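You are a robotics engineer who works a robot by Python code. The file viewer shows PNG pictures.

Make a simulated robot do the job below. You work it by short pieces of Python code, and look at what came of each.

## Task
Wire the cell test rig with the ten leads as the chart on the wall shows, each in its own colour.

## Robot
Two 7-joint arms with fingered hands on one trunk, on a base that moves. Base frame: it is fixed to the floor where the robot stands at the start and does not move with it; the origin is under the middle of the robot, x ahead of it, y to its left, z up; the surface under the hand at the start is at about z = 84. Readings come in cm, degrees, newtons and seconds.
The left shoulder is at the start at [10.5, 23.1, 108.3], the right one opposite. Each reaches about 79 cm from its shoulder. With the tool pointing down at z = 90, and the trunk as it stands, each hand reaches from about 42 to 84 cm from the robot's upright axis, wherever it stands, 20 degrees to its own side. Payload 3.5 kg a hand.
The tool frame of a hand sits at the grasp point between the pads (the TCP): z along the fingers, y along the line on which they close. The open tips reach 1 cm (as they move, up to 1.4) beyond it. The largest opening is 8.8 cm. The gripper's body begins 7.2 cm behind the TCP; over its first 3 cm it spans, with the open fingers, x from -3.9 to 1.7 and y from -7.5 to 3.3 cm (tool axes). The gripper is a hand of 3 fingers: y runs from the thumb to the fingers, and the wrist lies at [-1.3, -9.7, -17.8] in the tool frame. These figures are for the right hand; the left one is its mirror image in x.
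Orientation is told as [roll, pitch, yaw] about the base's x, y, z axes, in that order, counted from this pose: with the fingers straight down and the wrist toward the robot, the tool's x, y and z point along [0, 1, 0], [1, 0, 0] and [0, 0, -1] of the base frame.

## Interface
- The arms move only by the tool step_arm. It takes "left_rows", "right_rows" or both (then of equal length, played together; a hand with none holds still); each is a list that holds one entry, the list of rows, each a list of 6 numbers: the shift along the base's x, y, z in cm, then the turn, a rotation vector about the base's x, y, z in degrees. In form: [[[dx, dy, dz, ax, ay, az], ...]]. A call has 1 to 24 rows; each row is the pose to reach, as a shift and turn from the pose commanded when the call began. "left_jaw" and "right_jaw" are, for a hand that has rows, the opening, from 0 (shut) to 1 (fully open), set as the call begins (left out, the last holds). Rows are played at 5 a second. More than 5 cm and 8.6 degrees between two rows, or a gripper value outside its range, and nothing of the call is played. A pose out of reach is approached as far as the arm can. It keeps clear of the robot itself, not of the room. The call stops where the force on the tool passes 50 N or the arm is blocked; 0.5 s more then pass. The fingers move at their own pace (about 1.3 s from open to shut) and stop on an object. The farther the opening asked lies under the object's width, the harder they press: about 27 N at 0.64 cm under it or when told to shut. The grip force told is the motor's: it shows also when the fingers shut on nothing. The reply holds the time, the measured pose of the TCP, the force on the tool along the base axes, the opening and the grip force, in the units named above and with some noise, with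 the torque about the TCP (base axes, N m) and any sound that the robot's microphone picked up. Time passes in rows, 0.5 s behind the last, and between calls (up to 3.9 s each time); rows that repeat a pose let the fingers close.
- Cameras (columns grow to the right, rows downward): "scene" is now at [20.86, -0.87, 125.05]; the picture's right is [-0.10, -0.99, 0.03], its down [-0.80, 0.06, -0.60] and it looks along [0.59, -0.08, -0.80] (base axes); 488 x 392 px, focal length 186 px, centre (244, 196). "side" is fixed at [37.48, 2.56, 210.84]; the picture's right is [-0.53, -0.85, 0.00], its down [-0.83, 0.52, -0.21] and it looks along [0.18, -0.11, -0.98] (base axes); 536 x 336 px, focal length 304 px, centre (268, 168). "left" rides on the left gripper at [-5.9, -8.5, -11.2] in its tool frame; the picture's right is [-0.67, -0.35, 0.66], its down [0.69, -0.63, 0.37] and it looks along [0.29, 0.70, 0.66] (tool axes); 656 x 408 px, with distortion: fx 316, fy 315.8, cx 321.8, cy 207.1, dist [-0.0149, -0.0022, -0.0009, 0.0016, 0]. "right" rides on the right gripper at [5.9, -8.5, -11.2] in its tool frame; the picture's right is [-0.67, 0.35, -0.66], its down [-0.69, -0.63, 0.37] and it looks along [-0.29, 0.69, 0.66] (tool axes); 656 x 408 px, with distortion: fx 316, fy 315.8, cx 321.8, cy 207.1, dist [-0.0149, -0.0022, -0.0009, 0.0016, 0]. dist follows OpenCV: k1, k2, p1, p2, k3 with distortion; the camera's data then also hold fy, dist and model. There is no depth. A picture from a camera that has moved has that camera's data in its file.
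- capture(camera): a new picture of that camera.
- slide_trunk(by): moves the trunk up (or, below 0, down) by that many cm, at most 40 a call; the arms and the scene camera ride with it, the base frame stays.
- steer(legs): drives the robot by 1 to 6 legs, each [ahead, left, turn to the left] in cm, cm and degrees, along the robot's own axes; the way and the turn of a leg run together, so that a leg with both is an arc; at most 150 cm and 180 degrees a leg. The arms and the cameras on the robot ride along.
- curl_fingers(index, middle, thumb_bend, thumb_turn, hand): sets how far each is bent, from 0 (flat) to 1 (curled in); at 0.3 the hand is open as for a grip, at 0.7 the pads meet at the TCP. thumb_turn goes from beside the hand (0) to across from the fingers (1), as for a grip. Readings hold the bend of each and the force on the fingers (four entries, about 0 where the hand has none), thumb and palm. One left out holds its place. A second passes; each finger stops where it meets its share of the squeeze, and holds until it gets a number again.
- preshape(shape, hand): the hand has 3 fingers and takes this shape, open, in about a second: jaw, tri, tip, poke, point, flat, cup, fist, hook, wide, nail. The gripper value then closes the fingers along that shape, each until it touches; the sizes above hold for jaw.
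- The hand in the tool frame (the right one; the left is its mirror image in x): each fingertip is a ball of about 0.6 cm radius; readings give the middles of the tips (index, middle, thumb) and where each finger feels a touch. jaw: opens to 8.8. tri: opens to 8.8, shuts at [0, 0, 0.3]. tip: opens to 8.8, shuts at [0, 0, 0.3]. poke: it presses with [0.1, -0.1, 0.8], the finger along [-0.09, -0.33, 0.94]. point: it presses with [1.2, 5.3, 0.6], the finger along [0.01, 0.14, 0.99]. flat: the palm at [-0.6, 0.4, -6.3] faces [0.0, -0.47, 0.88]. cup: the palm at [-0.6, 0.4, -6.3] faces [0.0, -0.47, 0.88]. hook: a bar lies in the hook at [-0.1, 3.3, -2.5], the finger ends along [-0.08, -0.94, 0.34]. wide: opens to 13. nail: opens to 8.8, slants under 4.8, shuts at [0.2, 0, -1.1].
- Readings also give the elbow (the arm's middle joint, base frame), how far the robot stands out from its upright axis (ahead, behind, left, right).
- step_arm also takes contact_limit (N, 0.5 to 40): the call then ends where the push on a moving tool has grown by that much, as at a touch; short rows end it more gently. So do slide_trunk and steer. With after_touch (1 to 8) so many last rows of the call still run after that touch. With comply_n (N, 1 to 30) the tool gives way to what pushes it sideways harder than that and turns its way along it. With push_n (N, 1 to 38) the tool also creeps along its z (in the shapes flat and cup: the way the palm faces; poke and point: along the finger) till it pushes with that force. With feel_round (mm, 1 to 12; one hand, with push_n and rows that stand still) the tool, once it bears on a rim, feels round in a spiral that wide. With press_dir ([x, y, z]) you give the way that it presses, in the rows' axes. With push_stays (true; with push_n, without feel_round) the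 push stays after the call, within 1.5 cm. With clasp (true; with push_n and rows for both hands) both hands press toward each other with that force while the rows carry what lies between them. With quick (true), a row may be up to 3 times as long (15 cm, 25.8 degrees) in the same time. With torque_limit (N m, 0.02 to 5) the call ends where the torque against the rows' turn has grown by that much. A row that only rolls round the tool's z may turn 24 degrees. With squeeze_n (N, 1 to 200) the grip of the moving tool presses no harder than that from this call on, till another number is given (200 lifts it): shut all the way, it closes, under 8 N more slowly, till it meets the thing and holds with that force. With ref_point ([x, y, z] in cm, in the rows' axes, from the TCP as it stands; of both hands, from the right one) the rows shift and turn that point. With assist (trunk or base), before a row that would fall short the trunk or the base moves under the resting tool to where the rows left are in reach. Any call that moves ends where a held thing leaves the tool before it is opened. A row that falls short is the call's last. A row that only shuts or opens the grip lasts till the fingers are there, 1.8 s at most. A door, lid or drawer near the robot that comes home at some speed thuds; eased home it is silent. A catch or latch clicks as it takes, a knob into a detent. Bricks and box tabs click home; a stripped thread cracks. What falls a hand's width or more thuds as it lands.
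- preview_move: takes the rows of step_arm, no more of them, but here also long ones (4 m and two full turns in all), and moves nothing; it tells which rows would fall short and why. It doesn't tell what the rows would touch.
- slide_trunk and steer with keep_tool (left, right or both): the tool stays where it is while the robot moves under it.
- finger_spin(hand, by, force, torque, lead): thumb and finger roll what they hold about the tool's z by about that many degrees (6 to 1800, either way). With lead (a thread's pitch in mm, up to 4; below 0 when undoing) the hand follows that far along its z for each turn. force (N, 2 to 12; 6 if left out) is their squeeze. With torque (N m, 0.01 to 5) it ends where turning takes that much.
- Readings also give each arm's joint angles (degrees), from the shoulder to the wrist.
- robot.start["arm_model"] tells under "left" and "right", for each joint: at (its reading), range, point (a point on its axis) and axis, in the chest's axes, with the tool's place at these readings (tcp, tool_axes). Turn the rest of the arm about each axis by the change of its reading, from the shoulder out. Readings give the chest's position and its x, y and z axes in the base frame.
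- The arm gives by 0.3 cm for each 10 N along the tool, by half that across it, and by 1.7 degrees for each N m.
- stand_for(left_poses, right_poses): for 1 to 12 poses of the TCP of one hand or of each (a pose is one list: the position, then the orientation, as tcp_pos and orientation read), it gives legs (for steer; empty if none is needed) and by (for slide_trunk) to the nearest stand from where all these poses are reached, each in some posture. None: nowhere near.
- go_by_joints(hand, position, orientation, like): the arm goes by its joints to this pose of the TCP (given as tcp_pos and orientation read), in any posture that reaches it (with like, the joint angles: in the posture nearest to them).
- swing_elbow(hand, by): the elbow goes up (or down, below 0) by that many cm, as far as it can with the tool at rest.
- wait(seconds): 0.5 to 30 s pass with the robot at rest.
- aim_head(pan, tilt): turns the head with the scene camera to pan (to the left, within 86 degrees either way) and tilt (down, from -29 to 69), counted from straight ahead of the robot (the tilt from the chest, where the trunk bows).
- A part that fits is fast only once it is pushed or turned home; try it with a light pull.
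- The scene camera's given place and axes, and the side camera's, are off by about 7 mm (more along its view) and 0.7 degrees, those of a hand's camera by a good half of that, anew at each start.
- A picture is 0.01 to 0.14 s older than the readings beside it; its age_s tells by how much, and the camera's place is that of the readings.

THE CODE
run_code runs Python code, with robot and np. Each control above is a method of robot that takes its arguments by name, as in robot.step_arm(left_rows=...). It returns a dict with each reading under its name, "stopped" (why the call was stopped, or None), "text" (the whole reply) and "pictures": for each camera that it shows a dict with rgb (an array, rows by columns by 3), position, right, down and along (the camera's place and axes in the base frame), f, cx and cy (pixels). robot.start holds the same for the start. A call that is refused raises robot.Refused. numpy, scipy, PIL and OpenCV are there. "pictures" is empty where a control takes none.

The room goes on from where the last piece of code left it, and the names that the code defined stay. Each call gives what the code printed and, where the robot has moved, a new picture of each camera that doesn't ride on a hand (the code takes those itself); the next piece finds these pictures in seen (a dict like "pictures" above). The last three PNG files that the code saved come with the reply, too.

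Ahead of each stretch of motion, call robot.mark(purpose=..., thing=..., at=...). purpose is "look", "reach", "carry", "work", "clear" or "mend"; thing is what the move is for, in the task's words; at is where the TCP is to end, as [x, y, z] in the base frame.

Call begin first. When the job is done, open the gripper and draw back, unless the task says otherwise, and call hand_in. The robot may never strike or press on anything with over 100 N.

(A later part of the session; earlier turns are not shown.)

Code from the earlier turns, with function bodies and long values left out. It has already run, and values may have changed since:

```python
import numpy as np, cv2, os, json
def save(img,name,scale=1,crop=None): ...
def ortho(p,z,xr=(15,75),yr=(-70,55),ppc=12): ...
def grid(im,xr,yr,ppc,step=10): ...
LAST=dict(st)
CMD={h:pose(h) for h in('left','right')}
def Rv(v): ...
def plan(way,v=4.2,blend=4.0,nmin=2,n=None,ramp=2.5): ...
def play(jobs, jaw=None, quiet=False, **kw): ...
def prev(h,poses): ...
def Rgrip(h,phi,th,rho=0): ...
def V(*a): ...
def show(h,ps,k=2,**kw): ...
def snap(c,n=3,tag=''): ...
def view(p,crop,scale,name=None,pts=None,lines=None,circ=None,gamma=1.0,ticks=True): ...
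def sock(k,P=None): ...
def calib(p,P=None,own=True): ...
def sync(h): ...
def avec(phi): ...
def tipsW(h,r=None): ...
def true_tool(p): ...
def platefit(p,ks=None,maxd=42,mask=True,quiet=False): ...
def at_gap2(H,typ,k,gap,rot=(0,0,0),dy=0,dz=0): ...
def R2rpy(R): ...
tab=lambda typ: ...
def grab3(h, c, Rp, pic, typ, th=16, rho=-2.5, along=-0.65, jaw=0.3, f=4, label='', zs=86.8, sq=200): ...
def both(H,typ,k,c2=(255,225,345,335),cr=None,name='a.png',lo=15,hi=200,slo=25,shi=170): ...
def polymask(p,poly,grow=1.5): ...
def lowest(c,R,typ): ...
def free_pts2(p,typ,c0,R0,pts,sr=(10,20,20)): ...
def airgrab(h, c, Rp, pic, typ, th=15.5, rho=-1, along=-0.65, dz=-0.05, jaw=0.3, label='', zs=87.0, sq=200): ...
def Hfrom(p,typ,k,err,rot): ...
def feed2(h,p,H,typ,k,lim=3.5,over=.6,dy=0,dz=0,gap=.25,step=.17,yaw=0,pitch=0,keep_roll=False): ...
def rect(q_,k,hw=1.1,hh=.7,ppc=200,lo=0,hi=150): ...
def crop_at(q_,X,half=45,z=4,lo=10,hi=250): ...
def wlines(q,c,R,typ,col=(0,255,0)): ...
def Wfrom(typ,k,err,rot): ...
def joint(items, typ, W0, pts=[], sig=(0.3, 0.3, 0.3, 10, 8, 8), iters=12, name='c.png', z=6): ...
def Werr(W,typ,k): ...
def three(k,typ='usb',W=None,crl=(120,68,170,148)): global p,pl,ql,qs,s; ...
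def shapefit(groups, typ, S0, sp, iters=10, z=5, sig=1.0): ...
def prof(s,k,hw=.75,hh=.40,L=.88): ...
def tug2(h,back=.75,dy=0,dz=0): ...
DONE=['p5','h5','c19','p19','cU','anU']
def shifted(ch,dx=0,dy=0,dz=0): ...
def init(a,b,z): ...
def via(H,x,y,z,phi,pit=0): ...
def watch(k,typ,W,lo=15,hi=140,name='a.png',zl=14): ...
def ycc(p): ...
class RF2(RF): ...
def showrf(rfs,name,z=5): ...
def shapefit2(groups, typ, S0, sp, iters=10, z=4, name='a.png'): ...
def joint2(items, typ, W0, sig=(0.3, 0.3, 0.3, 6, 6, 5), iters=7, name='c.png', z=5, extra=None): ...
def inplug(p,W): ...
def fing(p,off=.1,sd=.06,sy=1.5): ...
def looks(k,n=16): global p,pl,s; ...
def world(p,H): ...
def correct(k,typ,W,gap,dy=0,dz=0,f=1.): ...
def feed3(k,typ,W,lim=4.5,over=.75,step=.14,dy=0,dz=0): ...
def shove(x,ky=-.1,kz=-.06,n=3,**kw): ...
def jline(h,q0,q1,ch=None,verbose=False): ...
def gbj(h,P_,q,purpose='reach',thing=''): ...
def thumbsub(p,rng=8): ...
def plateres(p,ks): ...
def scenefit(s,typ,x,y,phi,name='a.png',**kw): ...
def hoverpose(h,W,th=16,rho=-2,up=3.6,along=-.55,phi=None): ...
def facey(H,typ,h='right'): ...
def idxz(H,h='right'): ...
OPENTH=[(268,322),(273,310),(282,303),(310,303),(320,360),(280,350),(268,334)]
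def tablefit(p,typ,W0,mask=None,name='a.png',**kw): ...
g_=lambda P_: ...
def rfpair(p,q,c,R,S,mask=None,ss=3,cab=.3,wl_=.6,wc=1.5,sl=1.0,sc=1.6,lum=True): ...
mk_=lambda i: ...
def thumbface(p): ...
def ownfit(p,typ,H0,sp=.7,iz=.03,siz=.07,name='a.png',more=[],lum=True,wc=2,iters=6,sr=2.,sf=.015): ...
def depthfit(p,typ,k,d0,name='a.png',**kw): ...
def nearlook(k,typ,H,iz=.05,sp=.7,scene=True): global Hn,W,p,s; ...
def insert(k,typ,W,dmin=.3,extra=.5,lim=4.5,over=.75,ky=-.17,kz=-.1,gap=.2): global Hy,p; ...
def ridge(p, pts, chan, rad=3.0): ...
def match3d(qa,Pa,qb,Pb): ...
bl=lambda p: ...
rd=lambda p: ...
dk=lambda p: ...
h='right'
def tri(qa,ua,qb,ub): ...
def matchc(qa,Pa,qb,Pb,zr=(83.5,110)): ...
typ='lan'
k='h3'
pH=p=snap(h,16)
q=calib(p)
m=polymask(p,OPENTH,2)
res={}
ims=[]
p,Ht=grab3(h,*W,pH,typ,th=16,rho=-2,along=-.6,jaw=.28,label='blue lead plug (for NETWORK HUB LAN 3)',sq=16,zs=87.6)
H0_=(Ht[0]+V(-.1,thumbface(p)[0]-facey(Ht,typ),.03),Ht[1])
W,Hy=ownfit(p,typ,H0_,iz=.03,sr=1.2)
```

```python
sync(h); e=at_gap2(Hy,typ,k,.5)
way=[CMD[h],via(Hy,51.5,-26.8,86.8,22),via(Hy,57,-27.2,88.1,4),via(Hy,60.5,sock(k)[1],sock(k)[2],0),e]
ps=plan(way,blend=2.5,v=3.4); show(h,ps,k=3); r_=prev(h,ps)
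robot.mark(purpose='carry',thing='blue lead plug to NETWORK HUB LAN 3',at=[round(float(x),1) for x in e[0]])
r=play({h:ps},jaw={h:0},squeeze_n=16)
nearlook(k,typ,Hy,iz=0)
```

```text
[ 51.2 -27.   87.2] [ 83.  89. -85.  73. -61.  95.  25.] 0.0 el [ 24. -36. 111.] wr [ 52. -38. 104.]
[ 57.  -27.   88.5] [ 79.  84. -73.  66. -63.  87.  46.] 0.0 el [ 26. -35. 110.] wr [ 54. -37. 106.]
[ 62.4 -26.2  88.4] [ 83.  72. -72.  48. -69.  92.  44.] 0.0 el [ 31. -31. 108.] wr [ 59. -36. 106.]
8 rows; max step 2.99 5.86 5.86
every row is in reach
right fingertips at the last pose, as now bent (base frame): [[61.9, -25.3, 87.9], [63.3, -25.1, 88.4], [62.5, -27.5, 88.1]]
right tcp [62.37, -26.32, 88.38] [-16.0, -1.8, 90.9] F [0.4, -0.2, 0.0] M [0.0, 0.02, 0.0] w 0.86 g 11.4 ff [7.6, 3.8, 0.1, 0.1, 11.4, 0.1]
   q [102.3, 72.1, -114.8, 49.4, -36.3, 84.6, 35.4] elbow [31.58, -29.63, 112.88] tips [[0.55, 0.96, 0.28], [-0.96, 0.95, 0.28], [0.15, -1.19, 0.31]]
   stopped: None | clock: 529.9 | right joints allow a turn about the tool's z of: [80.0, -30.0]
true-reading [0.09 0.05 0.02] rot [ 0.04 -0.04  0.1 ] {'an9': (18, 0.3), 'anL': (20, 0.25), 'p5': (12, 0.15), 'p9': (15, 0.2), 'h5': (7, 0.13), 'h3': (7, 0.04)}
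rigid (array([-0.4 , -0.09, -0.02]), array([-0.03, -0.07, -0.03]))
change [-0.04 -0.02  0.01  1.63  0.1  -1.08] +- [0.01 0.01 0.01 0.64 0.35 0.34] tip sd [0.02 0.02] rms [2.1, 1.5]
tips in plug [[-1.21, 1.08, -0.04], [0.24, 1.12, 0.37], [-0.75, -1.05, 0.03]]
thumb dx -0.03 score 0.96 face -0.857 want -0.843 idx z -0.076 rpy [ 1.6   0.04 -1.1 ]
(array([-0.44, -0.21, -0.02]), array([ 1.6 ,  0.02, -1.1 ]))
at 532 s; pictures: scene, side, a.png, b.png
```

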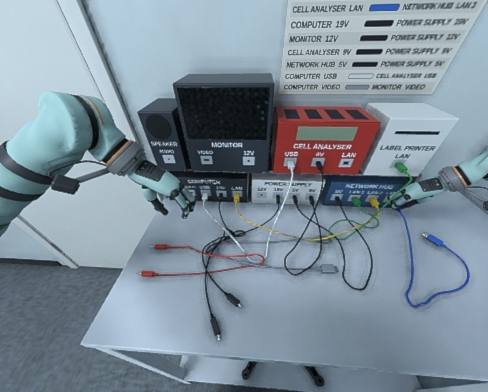

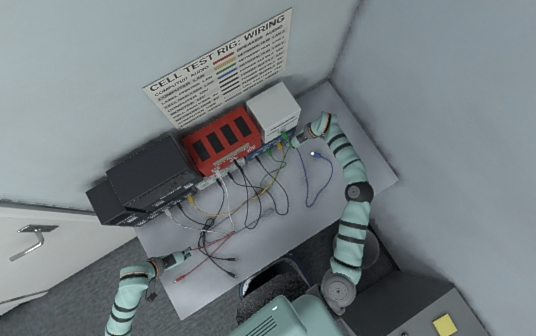

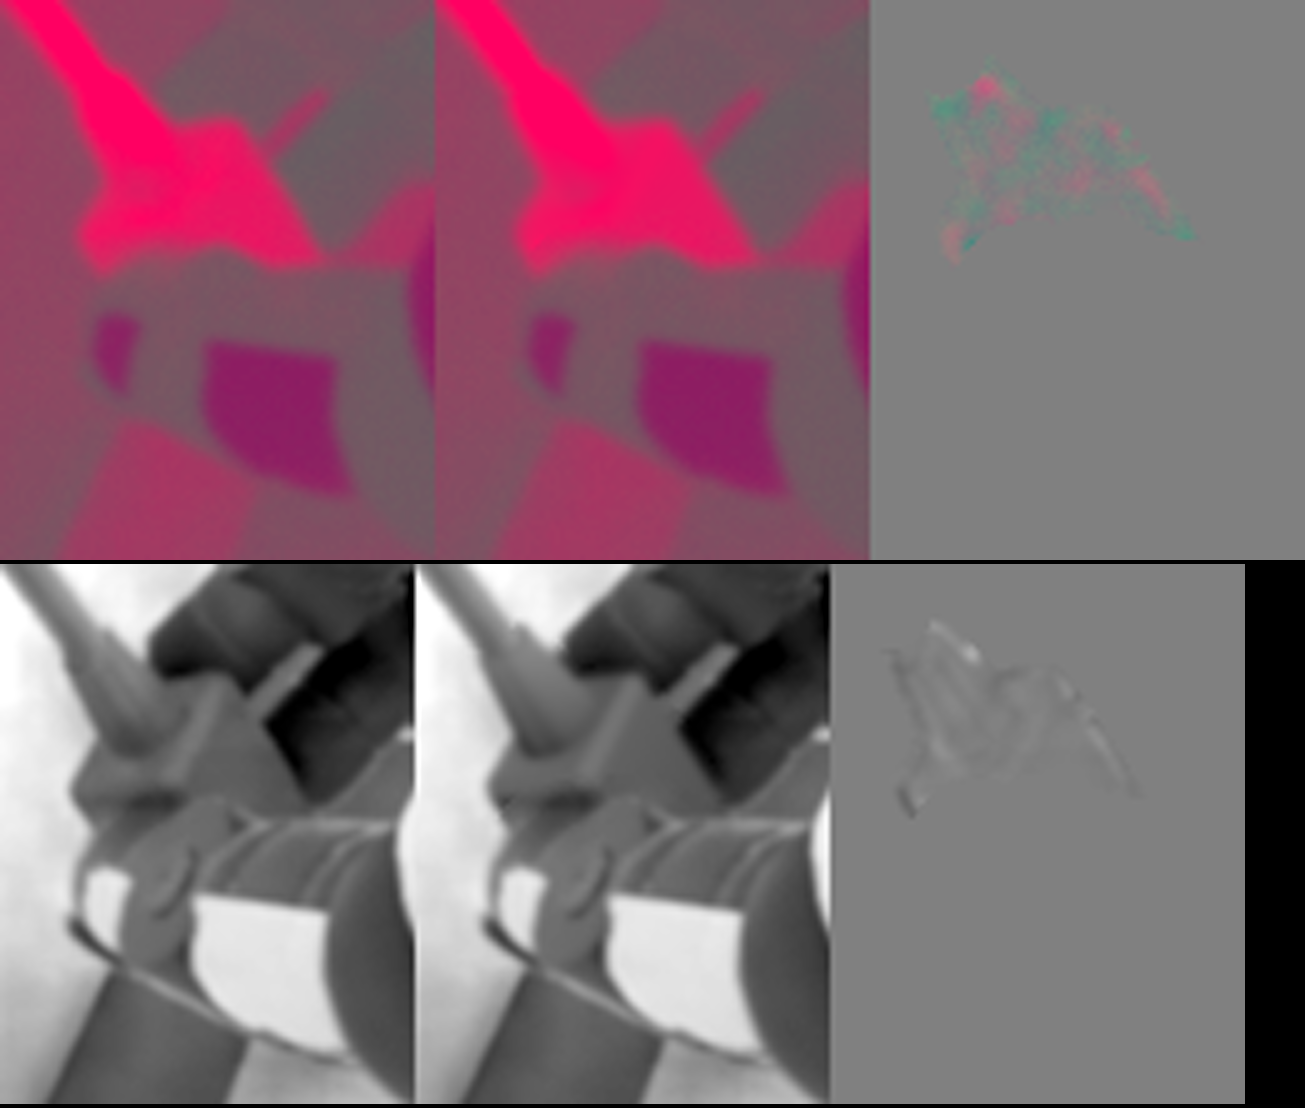

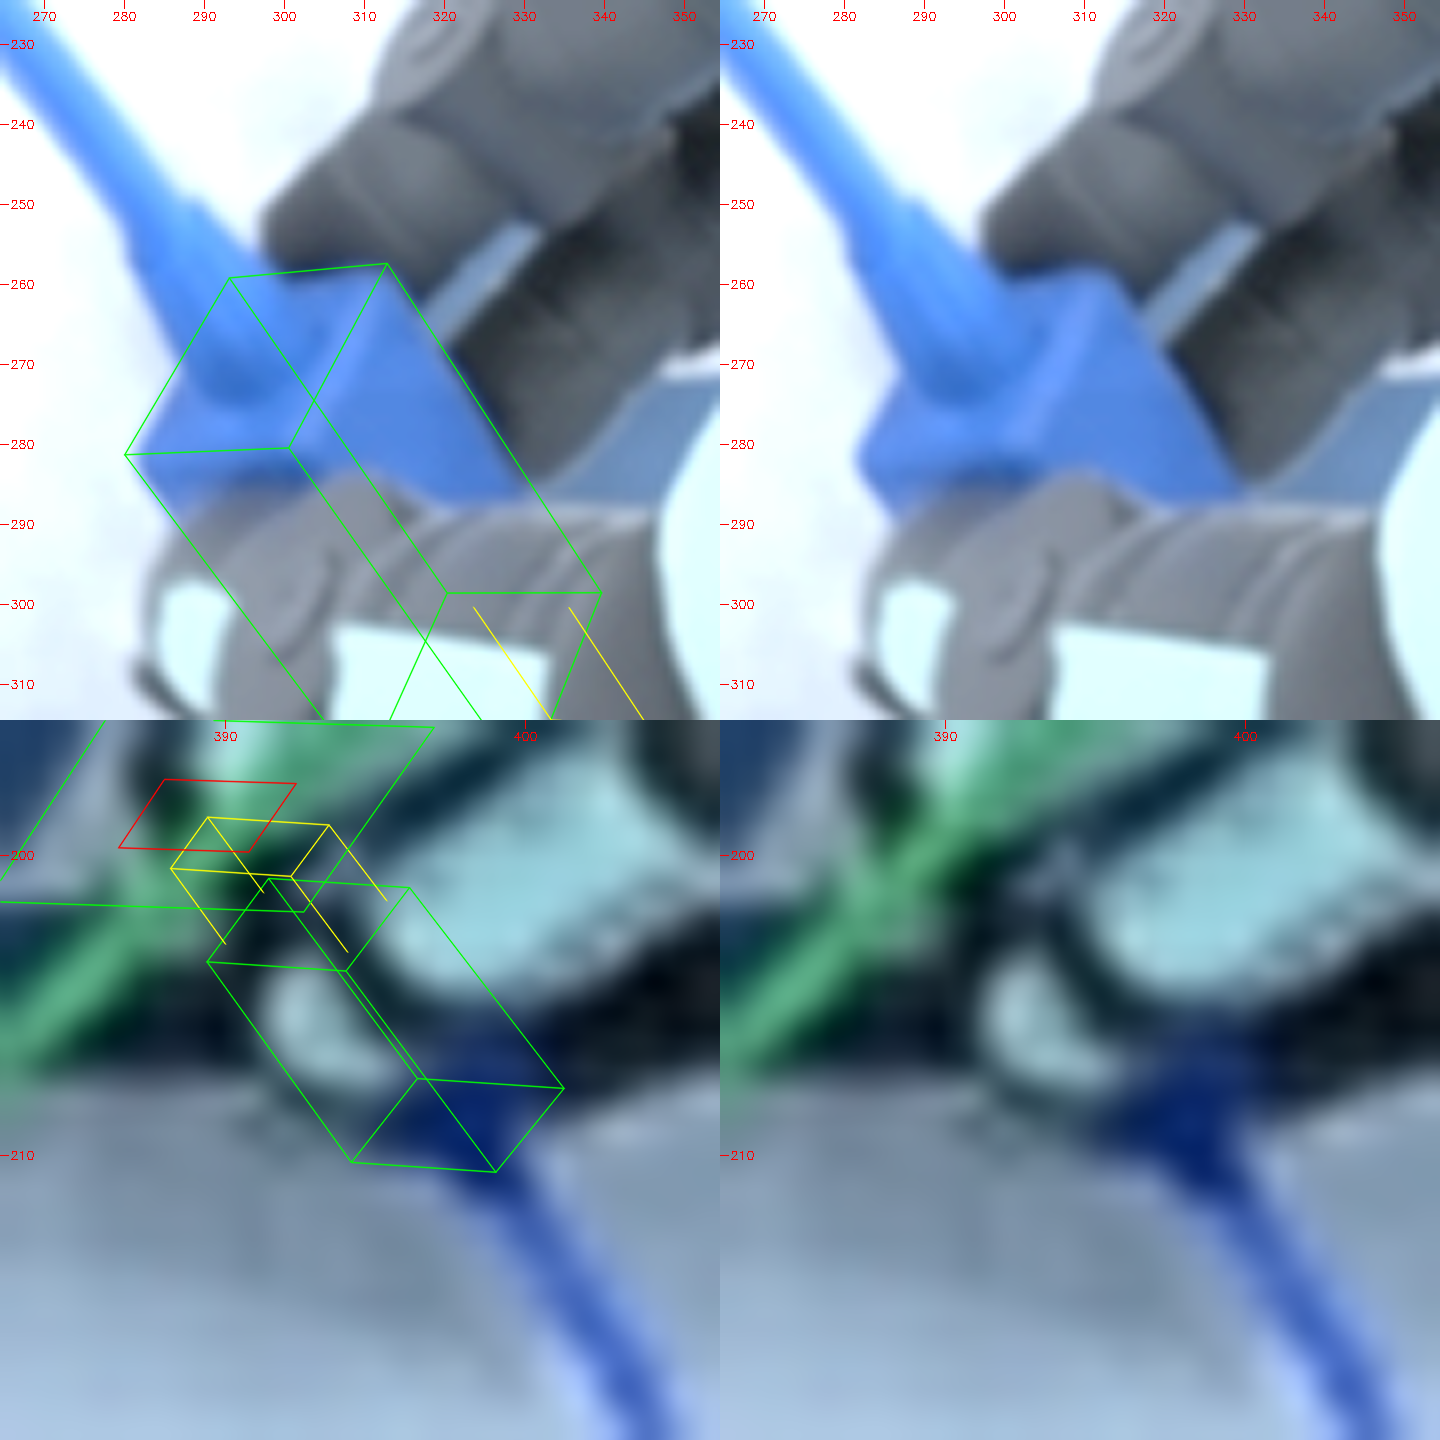

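```python
robot.mark(purpose='work',thing='blue plug into NETWORK HUB LAN 3',at=[64.0,-26.2,88.3])
r=insert(k,typ,W,dmin=.3,extra=.5)
```

```text
tips in plug [[-1.21, 1.08, -0.04], [0.24, 1.12, 0.37], [-0.75, -1.05, 0.03]]
before feed [-0.29  0.11  0.  ] [-0.01  0.02 -0.04] [-0.84 -0.05  0.95]
right tcp [63.43, -26.18, 88.49] [-15.9, -0.3, 91.9] F [0.6, -0.4, -0.4] M [0.03, -0.05, -0.02] w 0.79 g 16.0 ff [9.7, 5.3, 0.0, 0.0, 15.6, 0.0]
   q [102.4, 69.6, -115.0, 45.9, -37.8, 86.5, 34.5] elbow [32.44, -28.74, 112.63] tips [[0.65, 1.0, 0.5], [-0.83, 1.09, 0.3], [0.07, -1.23, 0.26]]
   stopped: stopped in row 7 (right hand): the force on the tool changed by as much as was asked; the commanded pose now lies on the row's line, as far along as the tool got | clock: 534.5 | right joints allow a turn about the tool's z of: [80.0, -20.0] | stopped in row 7 (right hand): the force on the tool changed by as much as was asked; the commanded pose now lies on the row's line, as far along as the tool got
depth 0.55 moved [ 0.84 -0.12  0.03] F [0.6, -0.4, -0.4] []
seen [ 0.43 -0.03  0.01] [-0.77  0.    0.95]
right tcp [64.26, -26.35, 88.38] [-15.8, -0.5, 92.1] F [-8.3, 2.3, 2.0] M [0.06, -0.02, 0.07] w 0.82 g 26.9 ff [17.9, 10.5, 0.1, 0.0, 26.1, 0.0]
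   q [100.4, 65.3, -114.7, 37.6, -38.2, 91.7, 31.3] elbow [33.85, -27.12, 111.24] tips [[0.51, 1.18, 0.35], [-0.83, 1.09, 0.3], [0.18, -0.99, 0.12]]
   stopped: None | clock: 535.7 | right joints allow a turn about the tool's z of: [80.0, -10.0] | heard: snap
moved [ 0.83 -0.17 -0.11] F [-8.3, 2.3, 2.0] ['heard: snap']
seen (array([ 1.31, -0.17, -0.01]), array([0.12, 0.16, 0.  ]))
at 536 s; pictures: scene, side
```

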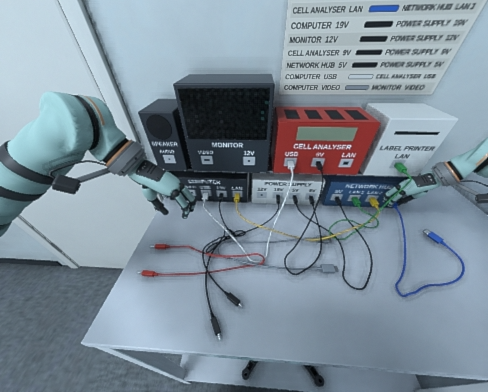

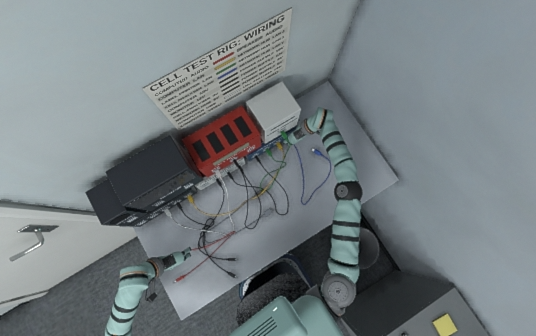

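```python
r=tug2(h,.8,.17,.15)
s=snap('scene',30); sd=snap('side',30); xr=(44,64); yr=(-44,-24)
save(np.hstack([grid(ortho(calib(s),85.0,xr,yr,45),xr,yr,45),grid(ortho(calib(sd),85.0,xr,yr,45),xr,yr,45)]),'a.png')
save(view(s,(415,220,460,255),30,gamma=.8),'b.png')
```

```text
pull [9.1, -2.7, 1.6] moved -0.24 []
at 537 s; pictures: scene, side, a.png, b.png
```

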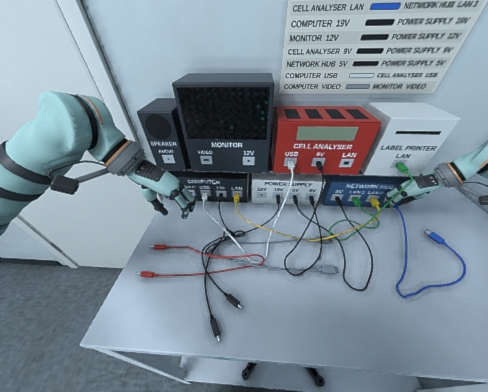

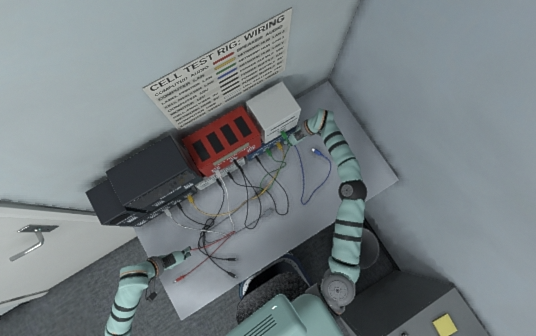

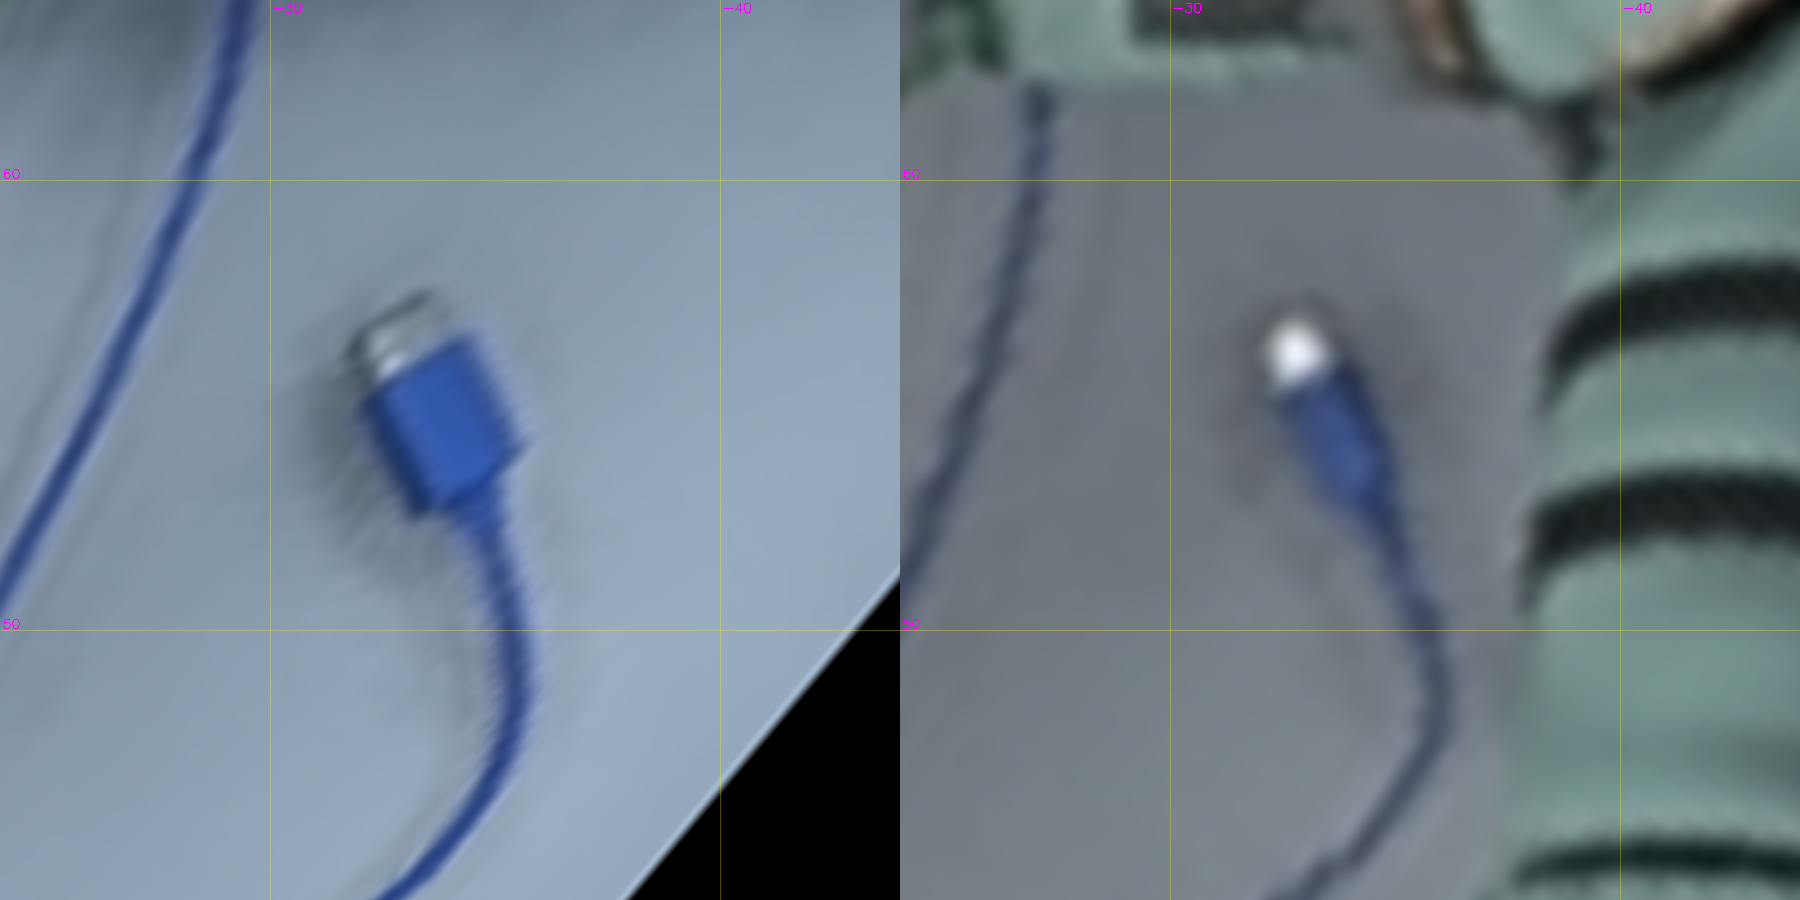

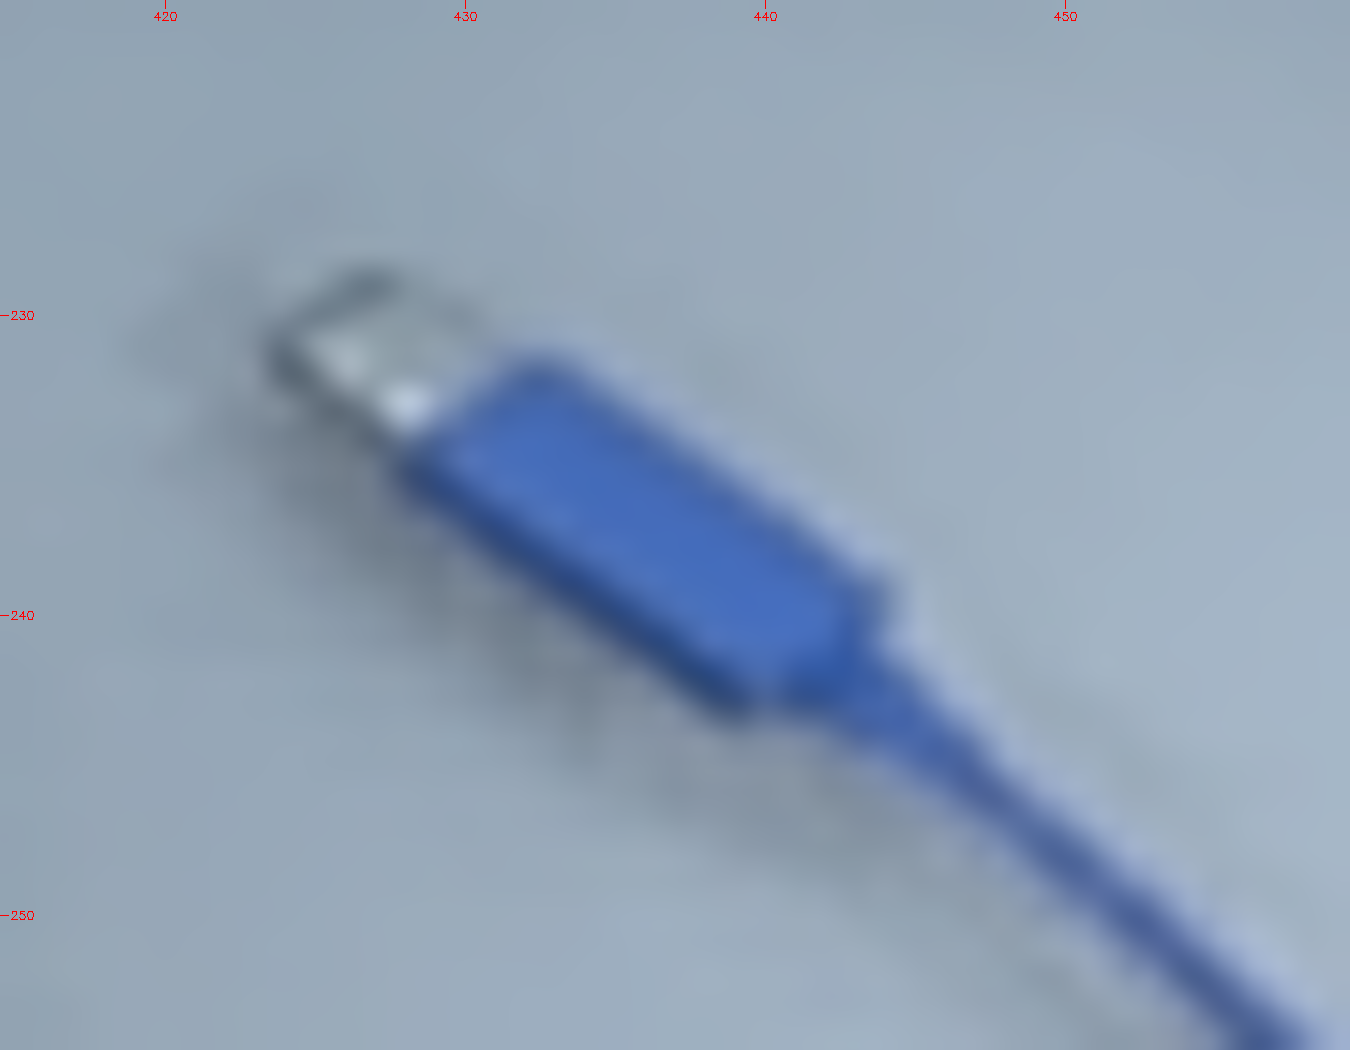

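```python
DONE.append('h3'); k='anL'
W0=(V(54.4,-33.7,84.9),Rv([0,0,26])); hov=hoverpose(h,W0,up=4.4)
c=CMD[h]; ps=[c,c]+plan([c,(c[0]+V(-1.8,-.3,3.2),c[1]),(V(57,-31,91),Rgrip(h,14,16,-2)),hov],v=3.4,blend=2.5); show(h,ps,k=3)
robot.mark(purpose='reach',thing='blue lead plug (for CELL ANALYSER LAN)',at=[round(float(x),1) for x in hov[0]])
r=play({h:ps},jaw={h:.34})
pH=p=snap(h,20); platefit(p); save(view(p,(200,230,350,370),9,gamma=.7),'b.png')
```

```text
[ 63.8 -26.2  88.5] [ 94.  69. -94.  43. -55.  91.  39.] 0.0 el [ 33. -29. 110.] wr [ 60. -36. 106.]
[ 62.6 -26.4  90.6] [ 88.  73. -78.  49. -68.  94.  44.] 0.0 el [ 31. -31. 110.] wr [ 59. -36. 108.]
[ 56.4 -31.5  90.8] [ 86.  79. -80.  46. -73. 114.  17.] 0.0 el [ 29. -33. 110.] wr [ 56. -42. 108.]
[ 53.8 -33.9  89.7] [ 87.  78. -87.  41. -78. 126.  -4.] 0.0 el [ 29. -33. 110.] wr [ 55. -45. 107.]
10 rows; max step 2.92 5.55 5.55
right tcp [53.87, -33.83, 89.6] [-16.0, -1.7, 116.0] F [-0.9, -0.2, -0.8] M [0.02, -0.02, 0.02] w 2.88 g 0.1 ff [0.0, 0.1, 0.0, 0.0, 0.1, 0.0]
   q [100.7, 77.0, -118.6, 41.5, -55.8, 120.0, -8.0] elbow [29.44, -31.51, 112.58] tips [[0.52, 2.09, 0.47], [-0.85, 2.1, 0.27], [-0.02, -2.21, 0.3]]
   stopped: None | clock: 541.3 | right joints allow a turn about the tool's z of: [100.0, -230.0]
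true-reading [-0.12  0.12  0.03] rot [ 0.12 -0.01 -0.07] {'h2': (12, 0.22), 'h3': (9, 0.29)}
at 541 s; pictures: scene, side, b.png
```

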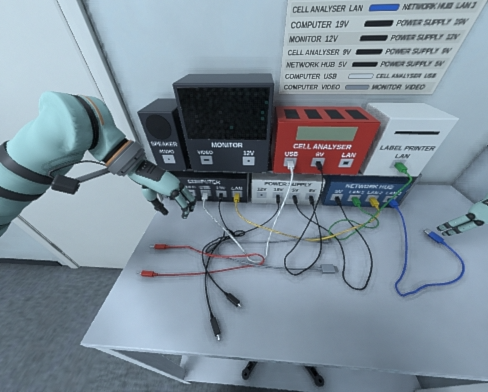

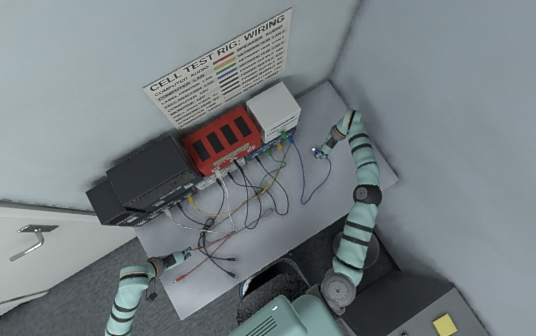

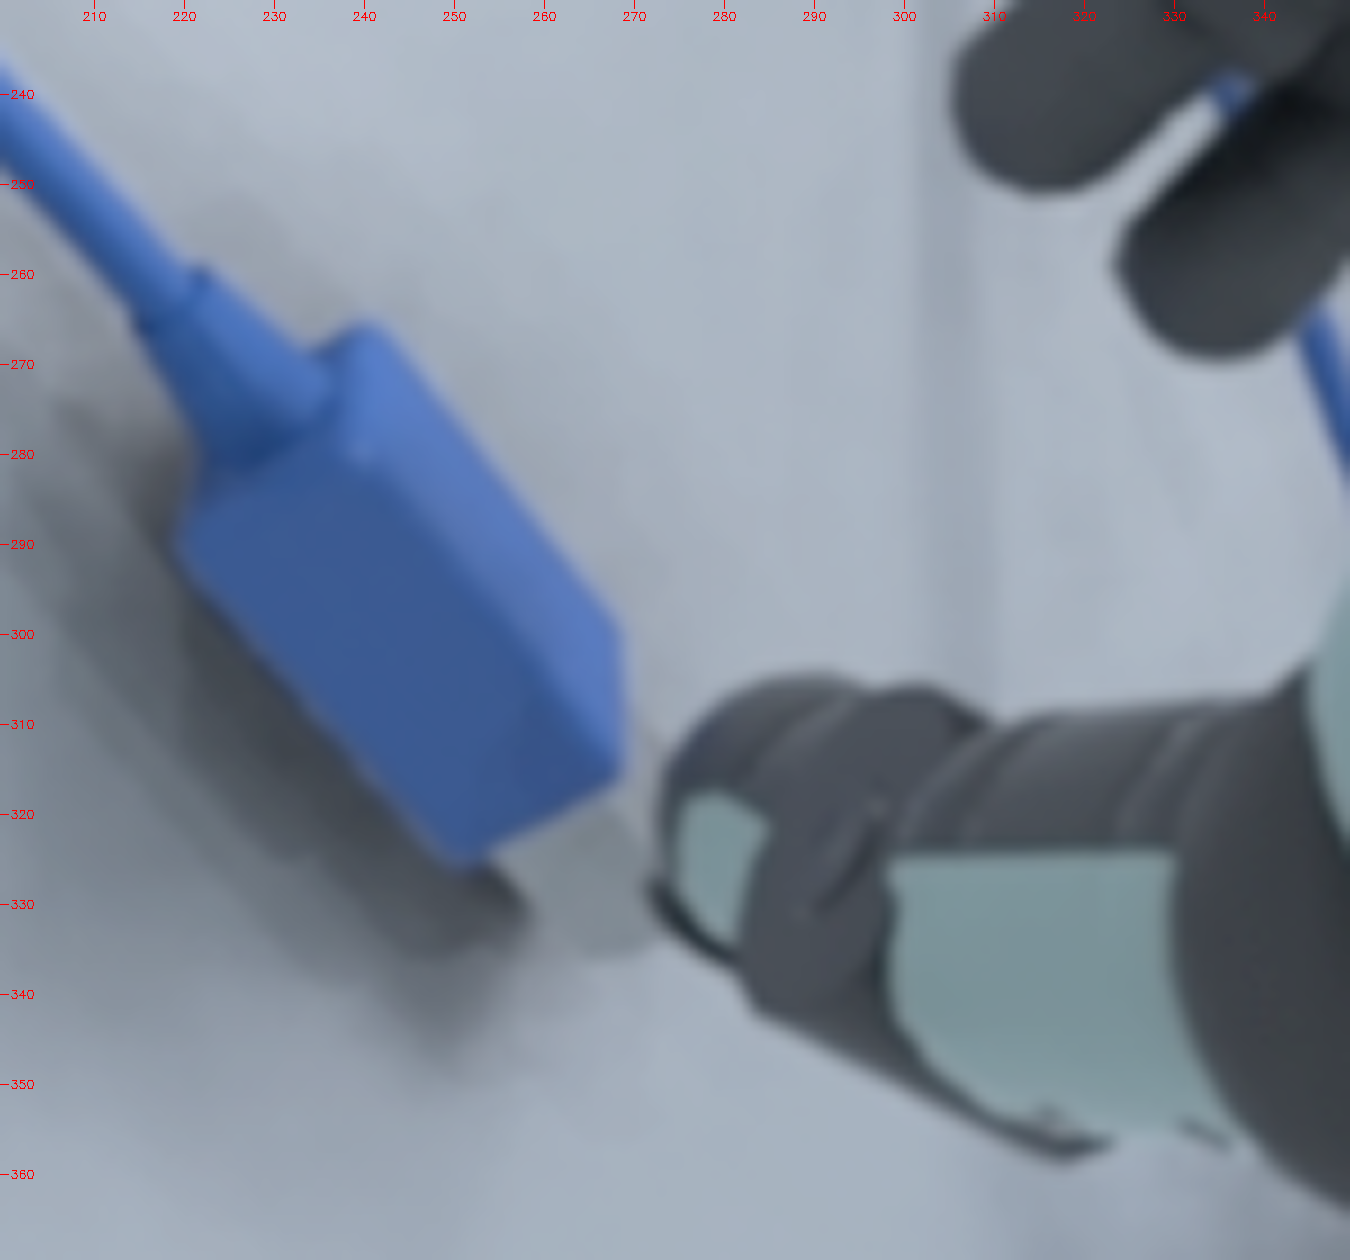

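```python
m=polymask(p,OPENTH,2); q=calib(p); s=snap('scene',30); platefit(s,maxd=90,mask=False,quiet=True); ims=[]
for ro in (-30,60):
    W=joint2([(p,m,dict(sl=1.0,wl_=.4,wc=2))],'lan',(V(54.4,-33.7,85.1),Rv([0,0,26])@Rv([ro,0,0])),sig=(.5,.3,.2,15,5,6),name=None,iters=9)
    res['R',ro]=W; print(ro,W[0],R2rpy(W[1])); ims.append(np.vstack([view(p,(205,250,295,345),9,lines=wlines(q,*W,'lan'),gamma=.7),view(s,(418,222,448,250),27,lines=wlines(calib(s),*W,'lan'))]))
save(np.hstack(ims),'b.png')
```

```text
change [-0.06 -0.23 -0.   -2.57  1.83 -1.14] +- [0.01 0.01 0.01 0.26 0.14 0.26] tip sd [0.01 0.01] rms [2.5, 1.0]
-30 [ 54.43 -33.91  85.21] [-32.59   0.97  24.08]
change [ 0.15 -0.16 -0.03 -9.33 -5.98  0.24] +- [0.01 0.01 0.01 0.38 0.36 0.19] tip sd [0.01 0.02] rms [3.9, 2.1]
60 [ 54.56 -33.68  84.95] [50.81 -3.59 21.21]
at 541 s; pictures: b.png
```

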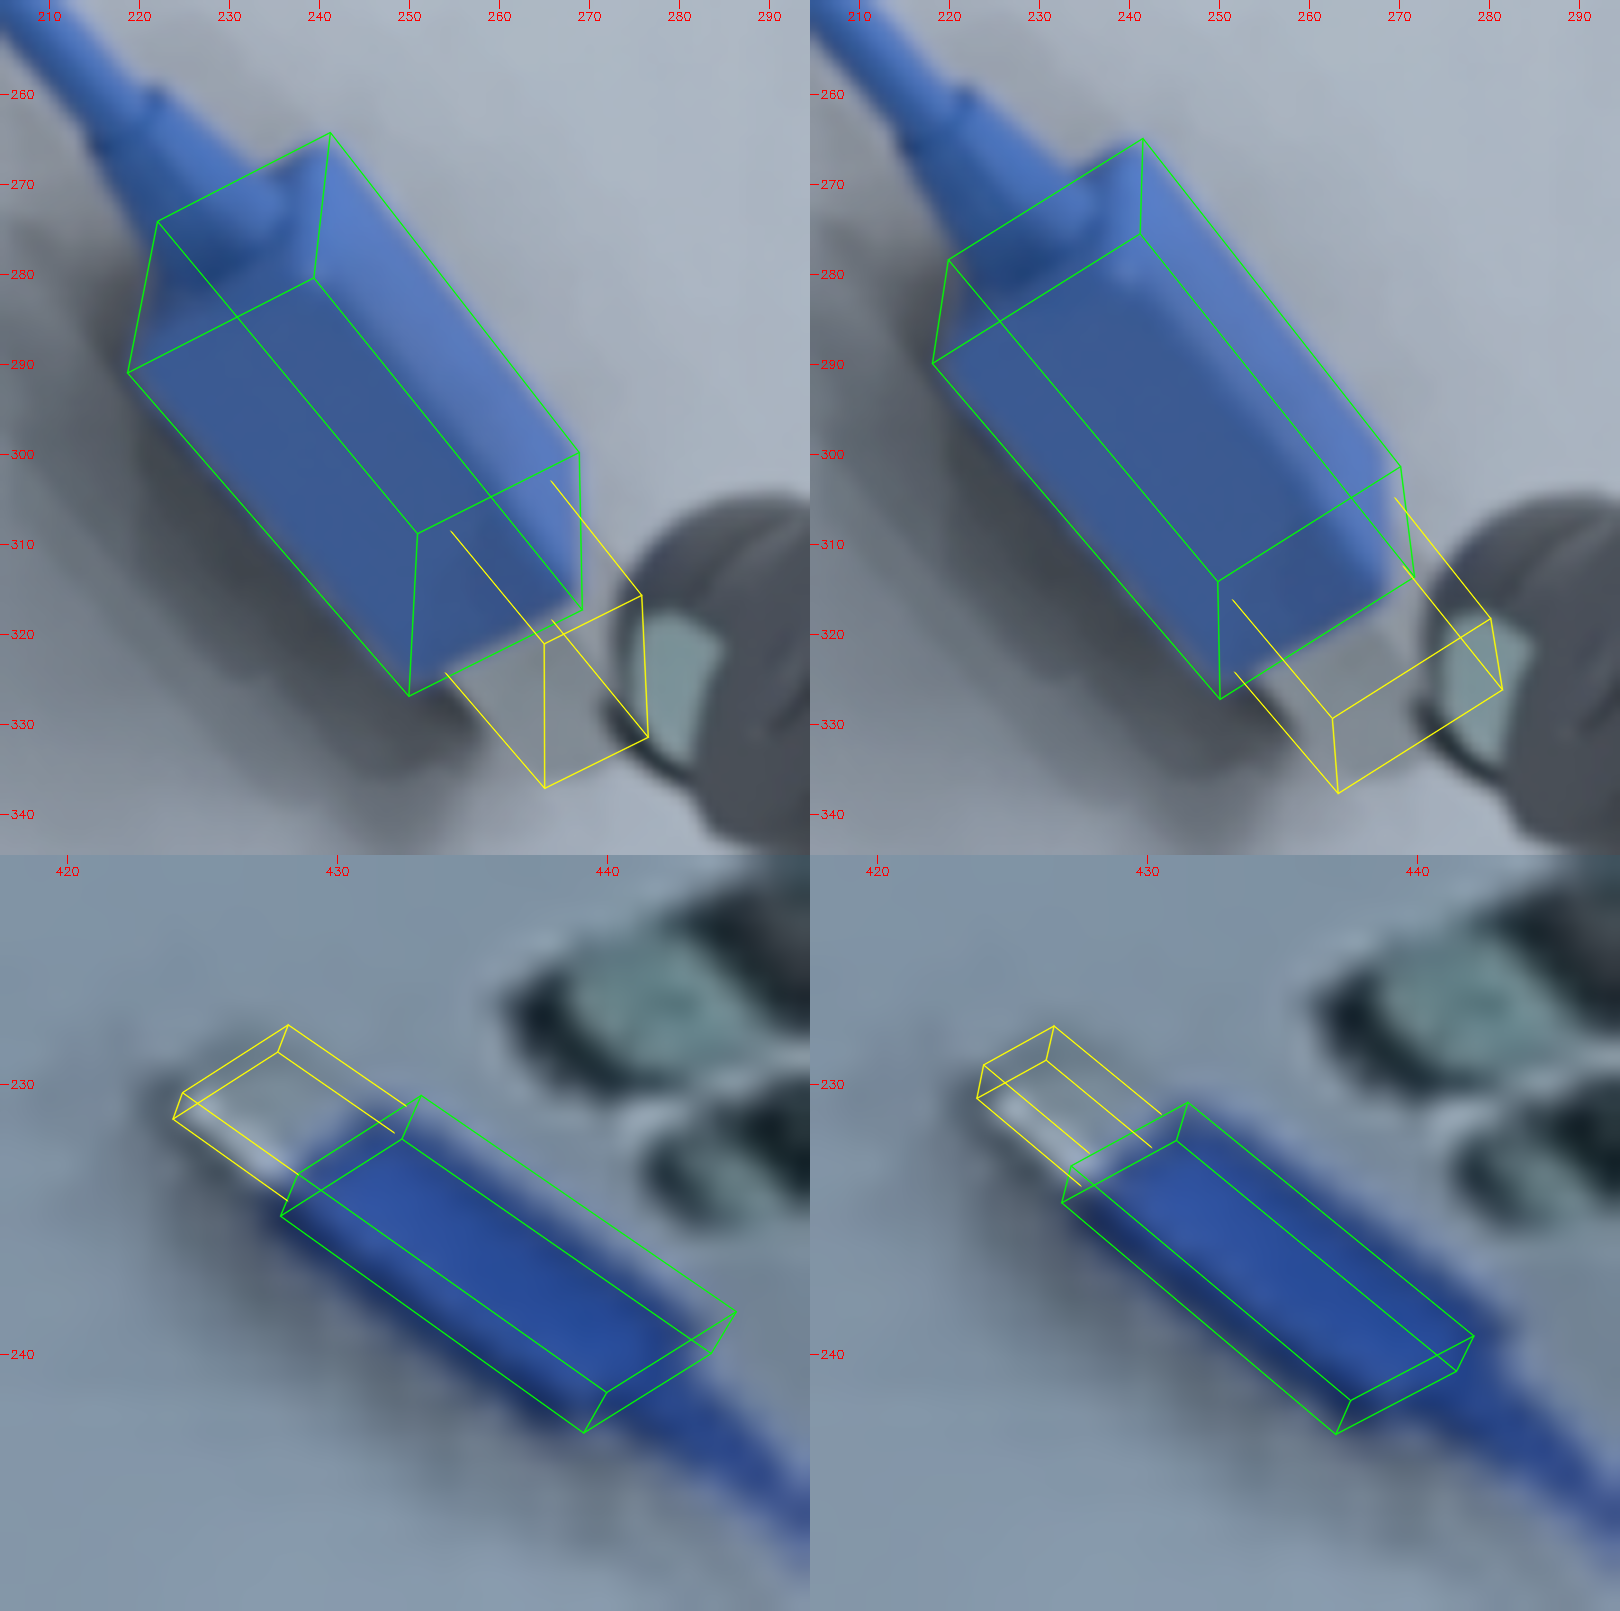

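```python
cP=V(54.49,-33.80,85.11); phi=24.3; Rp=Rv([0,0,phi])@Rv([-33,0,0])
Rg=Rgrip(h,phi,15,23); a=avec(phi); l=V(-a[1],a[0],0); off=CMD[h][0]-true_tool(pH)[0]
idx=V(.55,1.02,.33); tgt=cP+a*(-1.22)+l*1.03; tgt[2]=84.72
g=tgt-Rg@idx; print(g,off,[((g+Rg@V(*t)-cP)@Rp).round(2) for t in [(.55,1.02,.33),(-.9,1.06,.33),(0,-1.2,.28)]])
dn=-(V(0,0,1)*np.cos(np.radians(23))+l*np.sin(np.radians(23))); g=g+off*[1,1,0]
ps=plan([CMD[h],(g-dn*2.6,Rg)],v=2.5); ps2=plan([(g-dn*2.6,Rg),(g+dn*.5,Rg)],v=.5,ramp=1); show(h,ps+ps2,k=4); r_=prev(h,ps+ps2)
```

```text
[ 53.67 -33.87  85.54] [ 0.05 -0.2   0.08] [array([-1.22,  1.08,  0.23]), array([0.18, 1.05, 0.61]), array([-0.7 , -1.14,  0.04])]
[ 53.6 -33.5  88.8] [ 85.  87. -81.  62. -77. 103.  17.] 0.0 el [ 25. -35. 111.] wr [ 53. -41. 108.]
[ 53.3 -33.1  87.9] [ 81.  92. -75.  78. -85.  89.  33.] 0.0 el [ 23. -36. 112.] wr [ 51. -36. 108.]
[ 53.6 -33.7  86.4] [ 78.  90. -73.  76. -85.  88.  32.] 0.0 el [ 23. -36. 111.] wr [ 51. -37. 106.]
[ 53.8 -34.3  85.1] [ 76.  89. -73.  74. -85.  87.  31.] 0.0 el [ 23. -36. 110.] wr [ 52. -38. 105.]
16 rows; max step 0.52 4.56 4.56
every row is in reach
right fingertips at the last pose, as now bent (base frame): [[52.6, -32.9, 83.7], [53.7, -32.2, 84.1], [54.6, -36.2, 85.6]]
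at 541 s; pictures: scene, side
```

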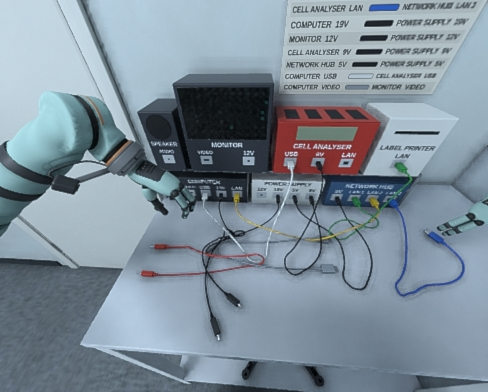

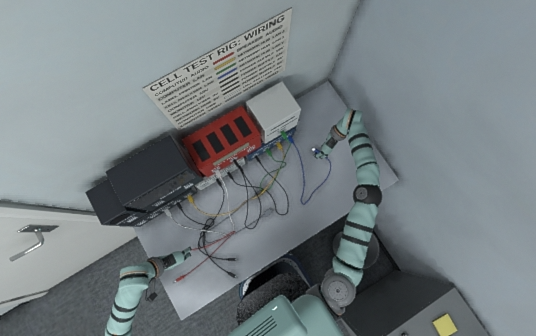

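```python
robot.mark(purpose='reach',thing='blue lead plug (for CELL ANALYSER LAN)',at=[round(float(x),1) for x in g])
r=play({h:ps},jaw={h:.215},quiet=True)
r=play({h:ps2},contact_limit=2.5,quiet=True); print('tips',tipsW(h).round(2).tolist())
p1=snap(h,6)
if abs(tipsW(h)[:,2].min()-84.72)<.3:
    r=play({h:[CMD[h]]*4},jaw={h:0},squeeze_n=16,push_n=5,press_dir=[0,0,-1]); print('tips',tipsW(h).round(2).tolist(),r.get(h+'_touch'))
p=snap(h,16,'closed blue 2'); platefit(p)
save(np.hstack([view(g_(p1),(255,210,365,330),8),view(g_(p),(255,210,365,330),8)]),'b.png')
```

```text
right tcp [53.62, -34.07, 85.5] [-15.0, 23.3, 114.8] F [-0.3, 0.0, 1.1] M [0.0, 0.0, 0.02] w 1.81 g 0.1 ff [1.5, 0.1, 0.0, 0.1, 0.1, 0.0]
   q [111.6, 89.2, -122.2, 76.3, -63.3, 74.6, 26.8] elbow [24.25, -34.16, 116.0] tips [[0.5, 1.36, 0.3], [-0.86, 1.44, 0.39], [0.0, -1.59, 0.29]]
   stopped: stopped in row 8 (right hand): the force on the tool changed by as much as was asked; the commanded pose now lies on the row's line, as far along as the tool got | clock: 546.0 | right joints allow a turn about the tool's z of: [80.0, -160.0] | stopped in row 8 (right hand): the force on the tool changed by as much as was asked; the commanded pose now lies on the row's line, as far along as the tool got
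tips [[52.8, -33.26, 84.58], [53.94, -32.53, 84.79], [54.35, -35.46, 85.87]]
right tcp [53.51, -33.91, 85.67] [-15.0, 23.3, 114.6] F [-0.7, -2.2, 6.1] M [-0.05, 0.02, 0.01] w 0.69 g 8.5 ff [3.8, 3.1, 0.0, 0.0, 10.0, 0.0]
   q [111.4, 89.0, -122.1, 76.3, -63.2, 74.2, 27.0] elbow [24.25, -34.16, 116.0] tips [[0.48, 0.75, 0.22], [-0.89, 0.81, 0.45], [-0.12, -1.28, 0.35]]
   stopped: None | clock: 547.9 | right joints allow a turn about the tool's z of: [180.0, -160.0]
tips [[52.91, -33.57, 85.06], [54.12, -32.9, 85.16], [54.24, -35.0, 85.89]] [[0.19, 0.52, 0.43], [-0.74, 0.66, 1.02], [-0.07, -0.96, 0.53]]
true-reading [-0.01  0.02 -0.05] rot [ 0.01 -0.01 -0.  ] {'h2': (10, 0.04)}
at 548 s; pictures: scene, side, b.png
```

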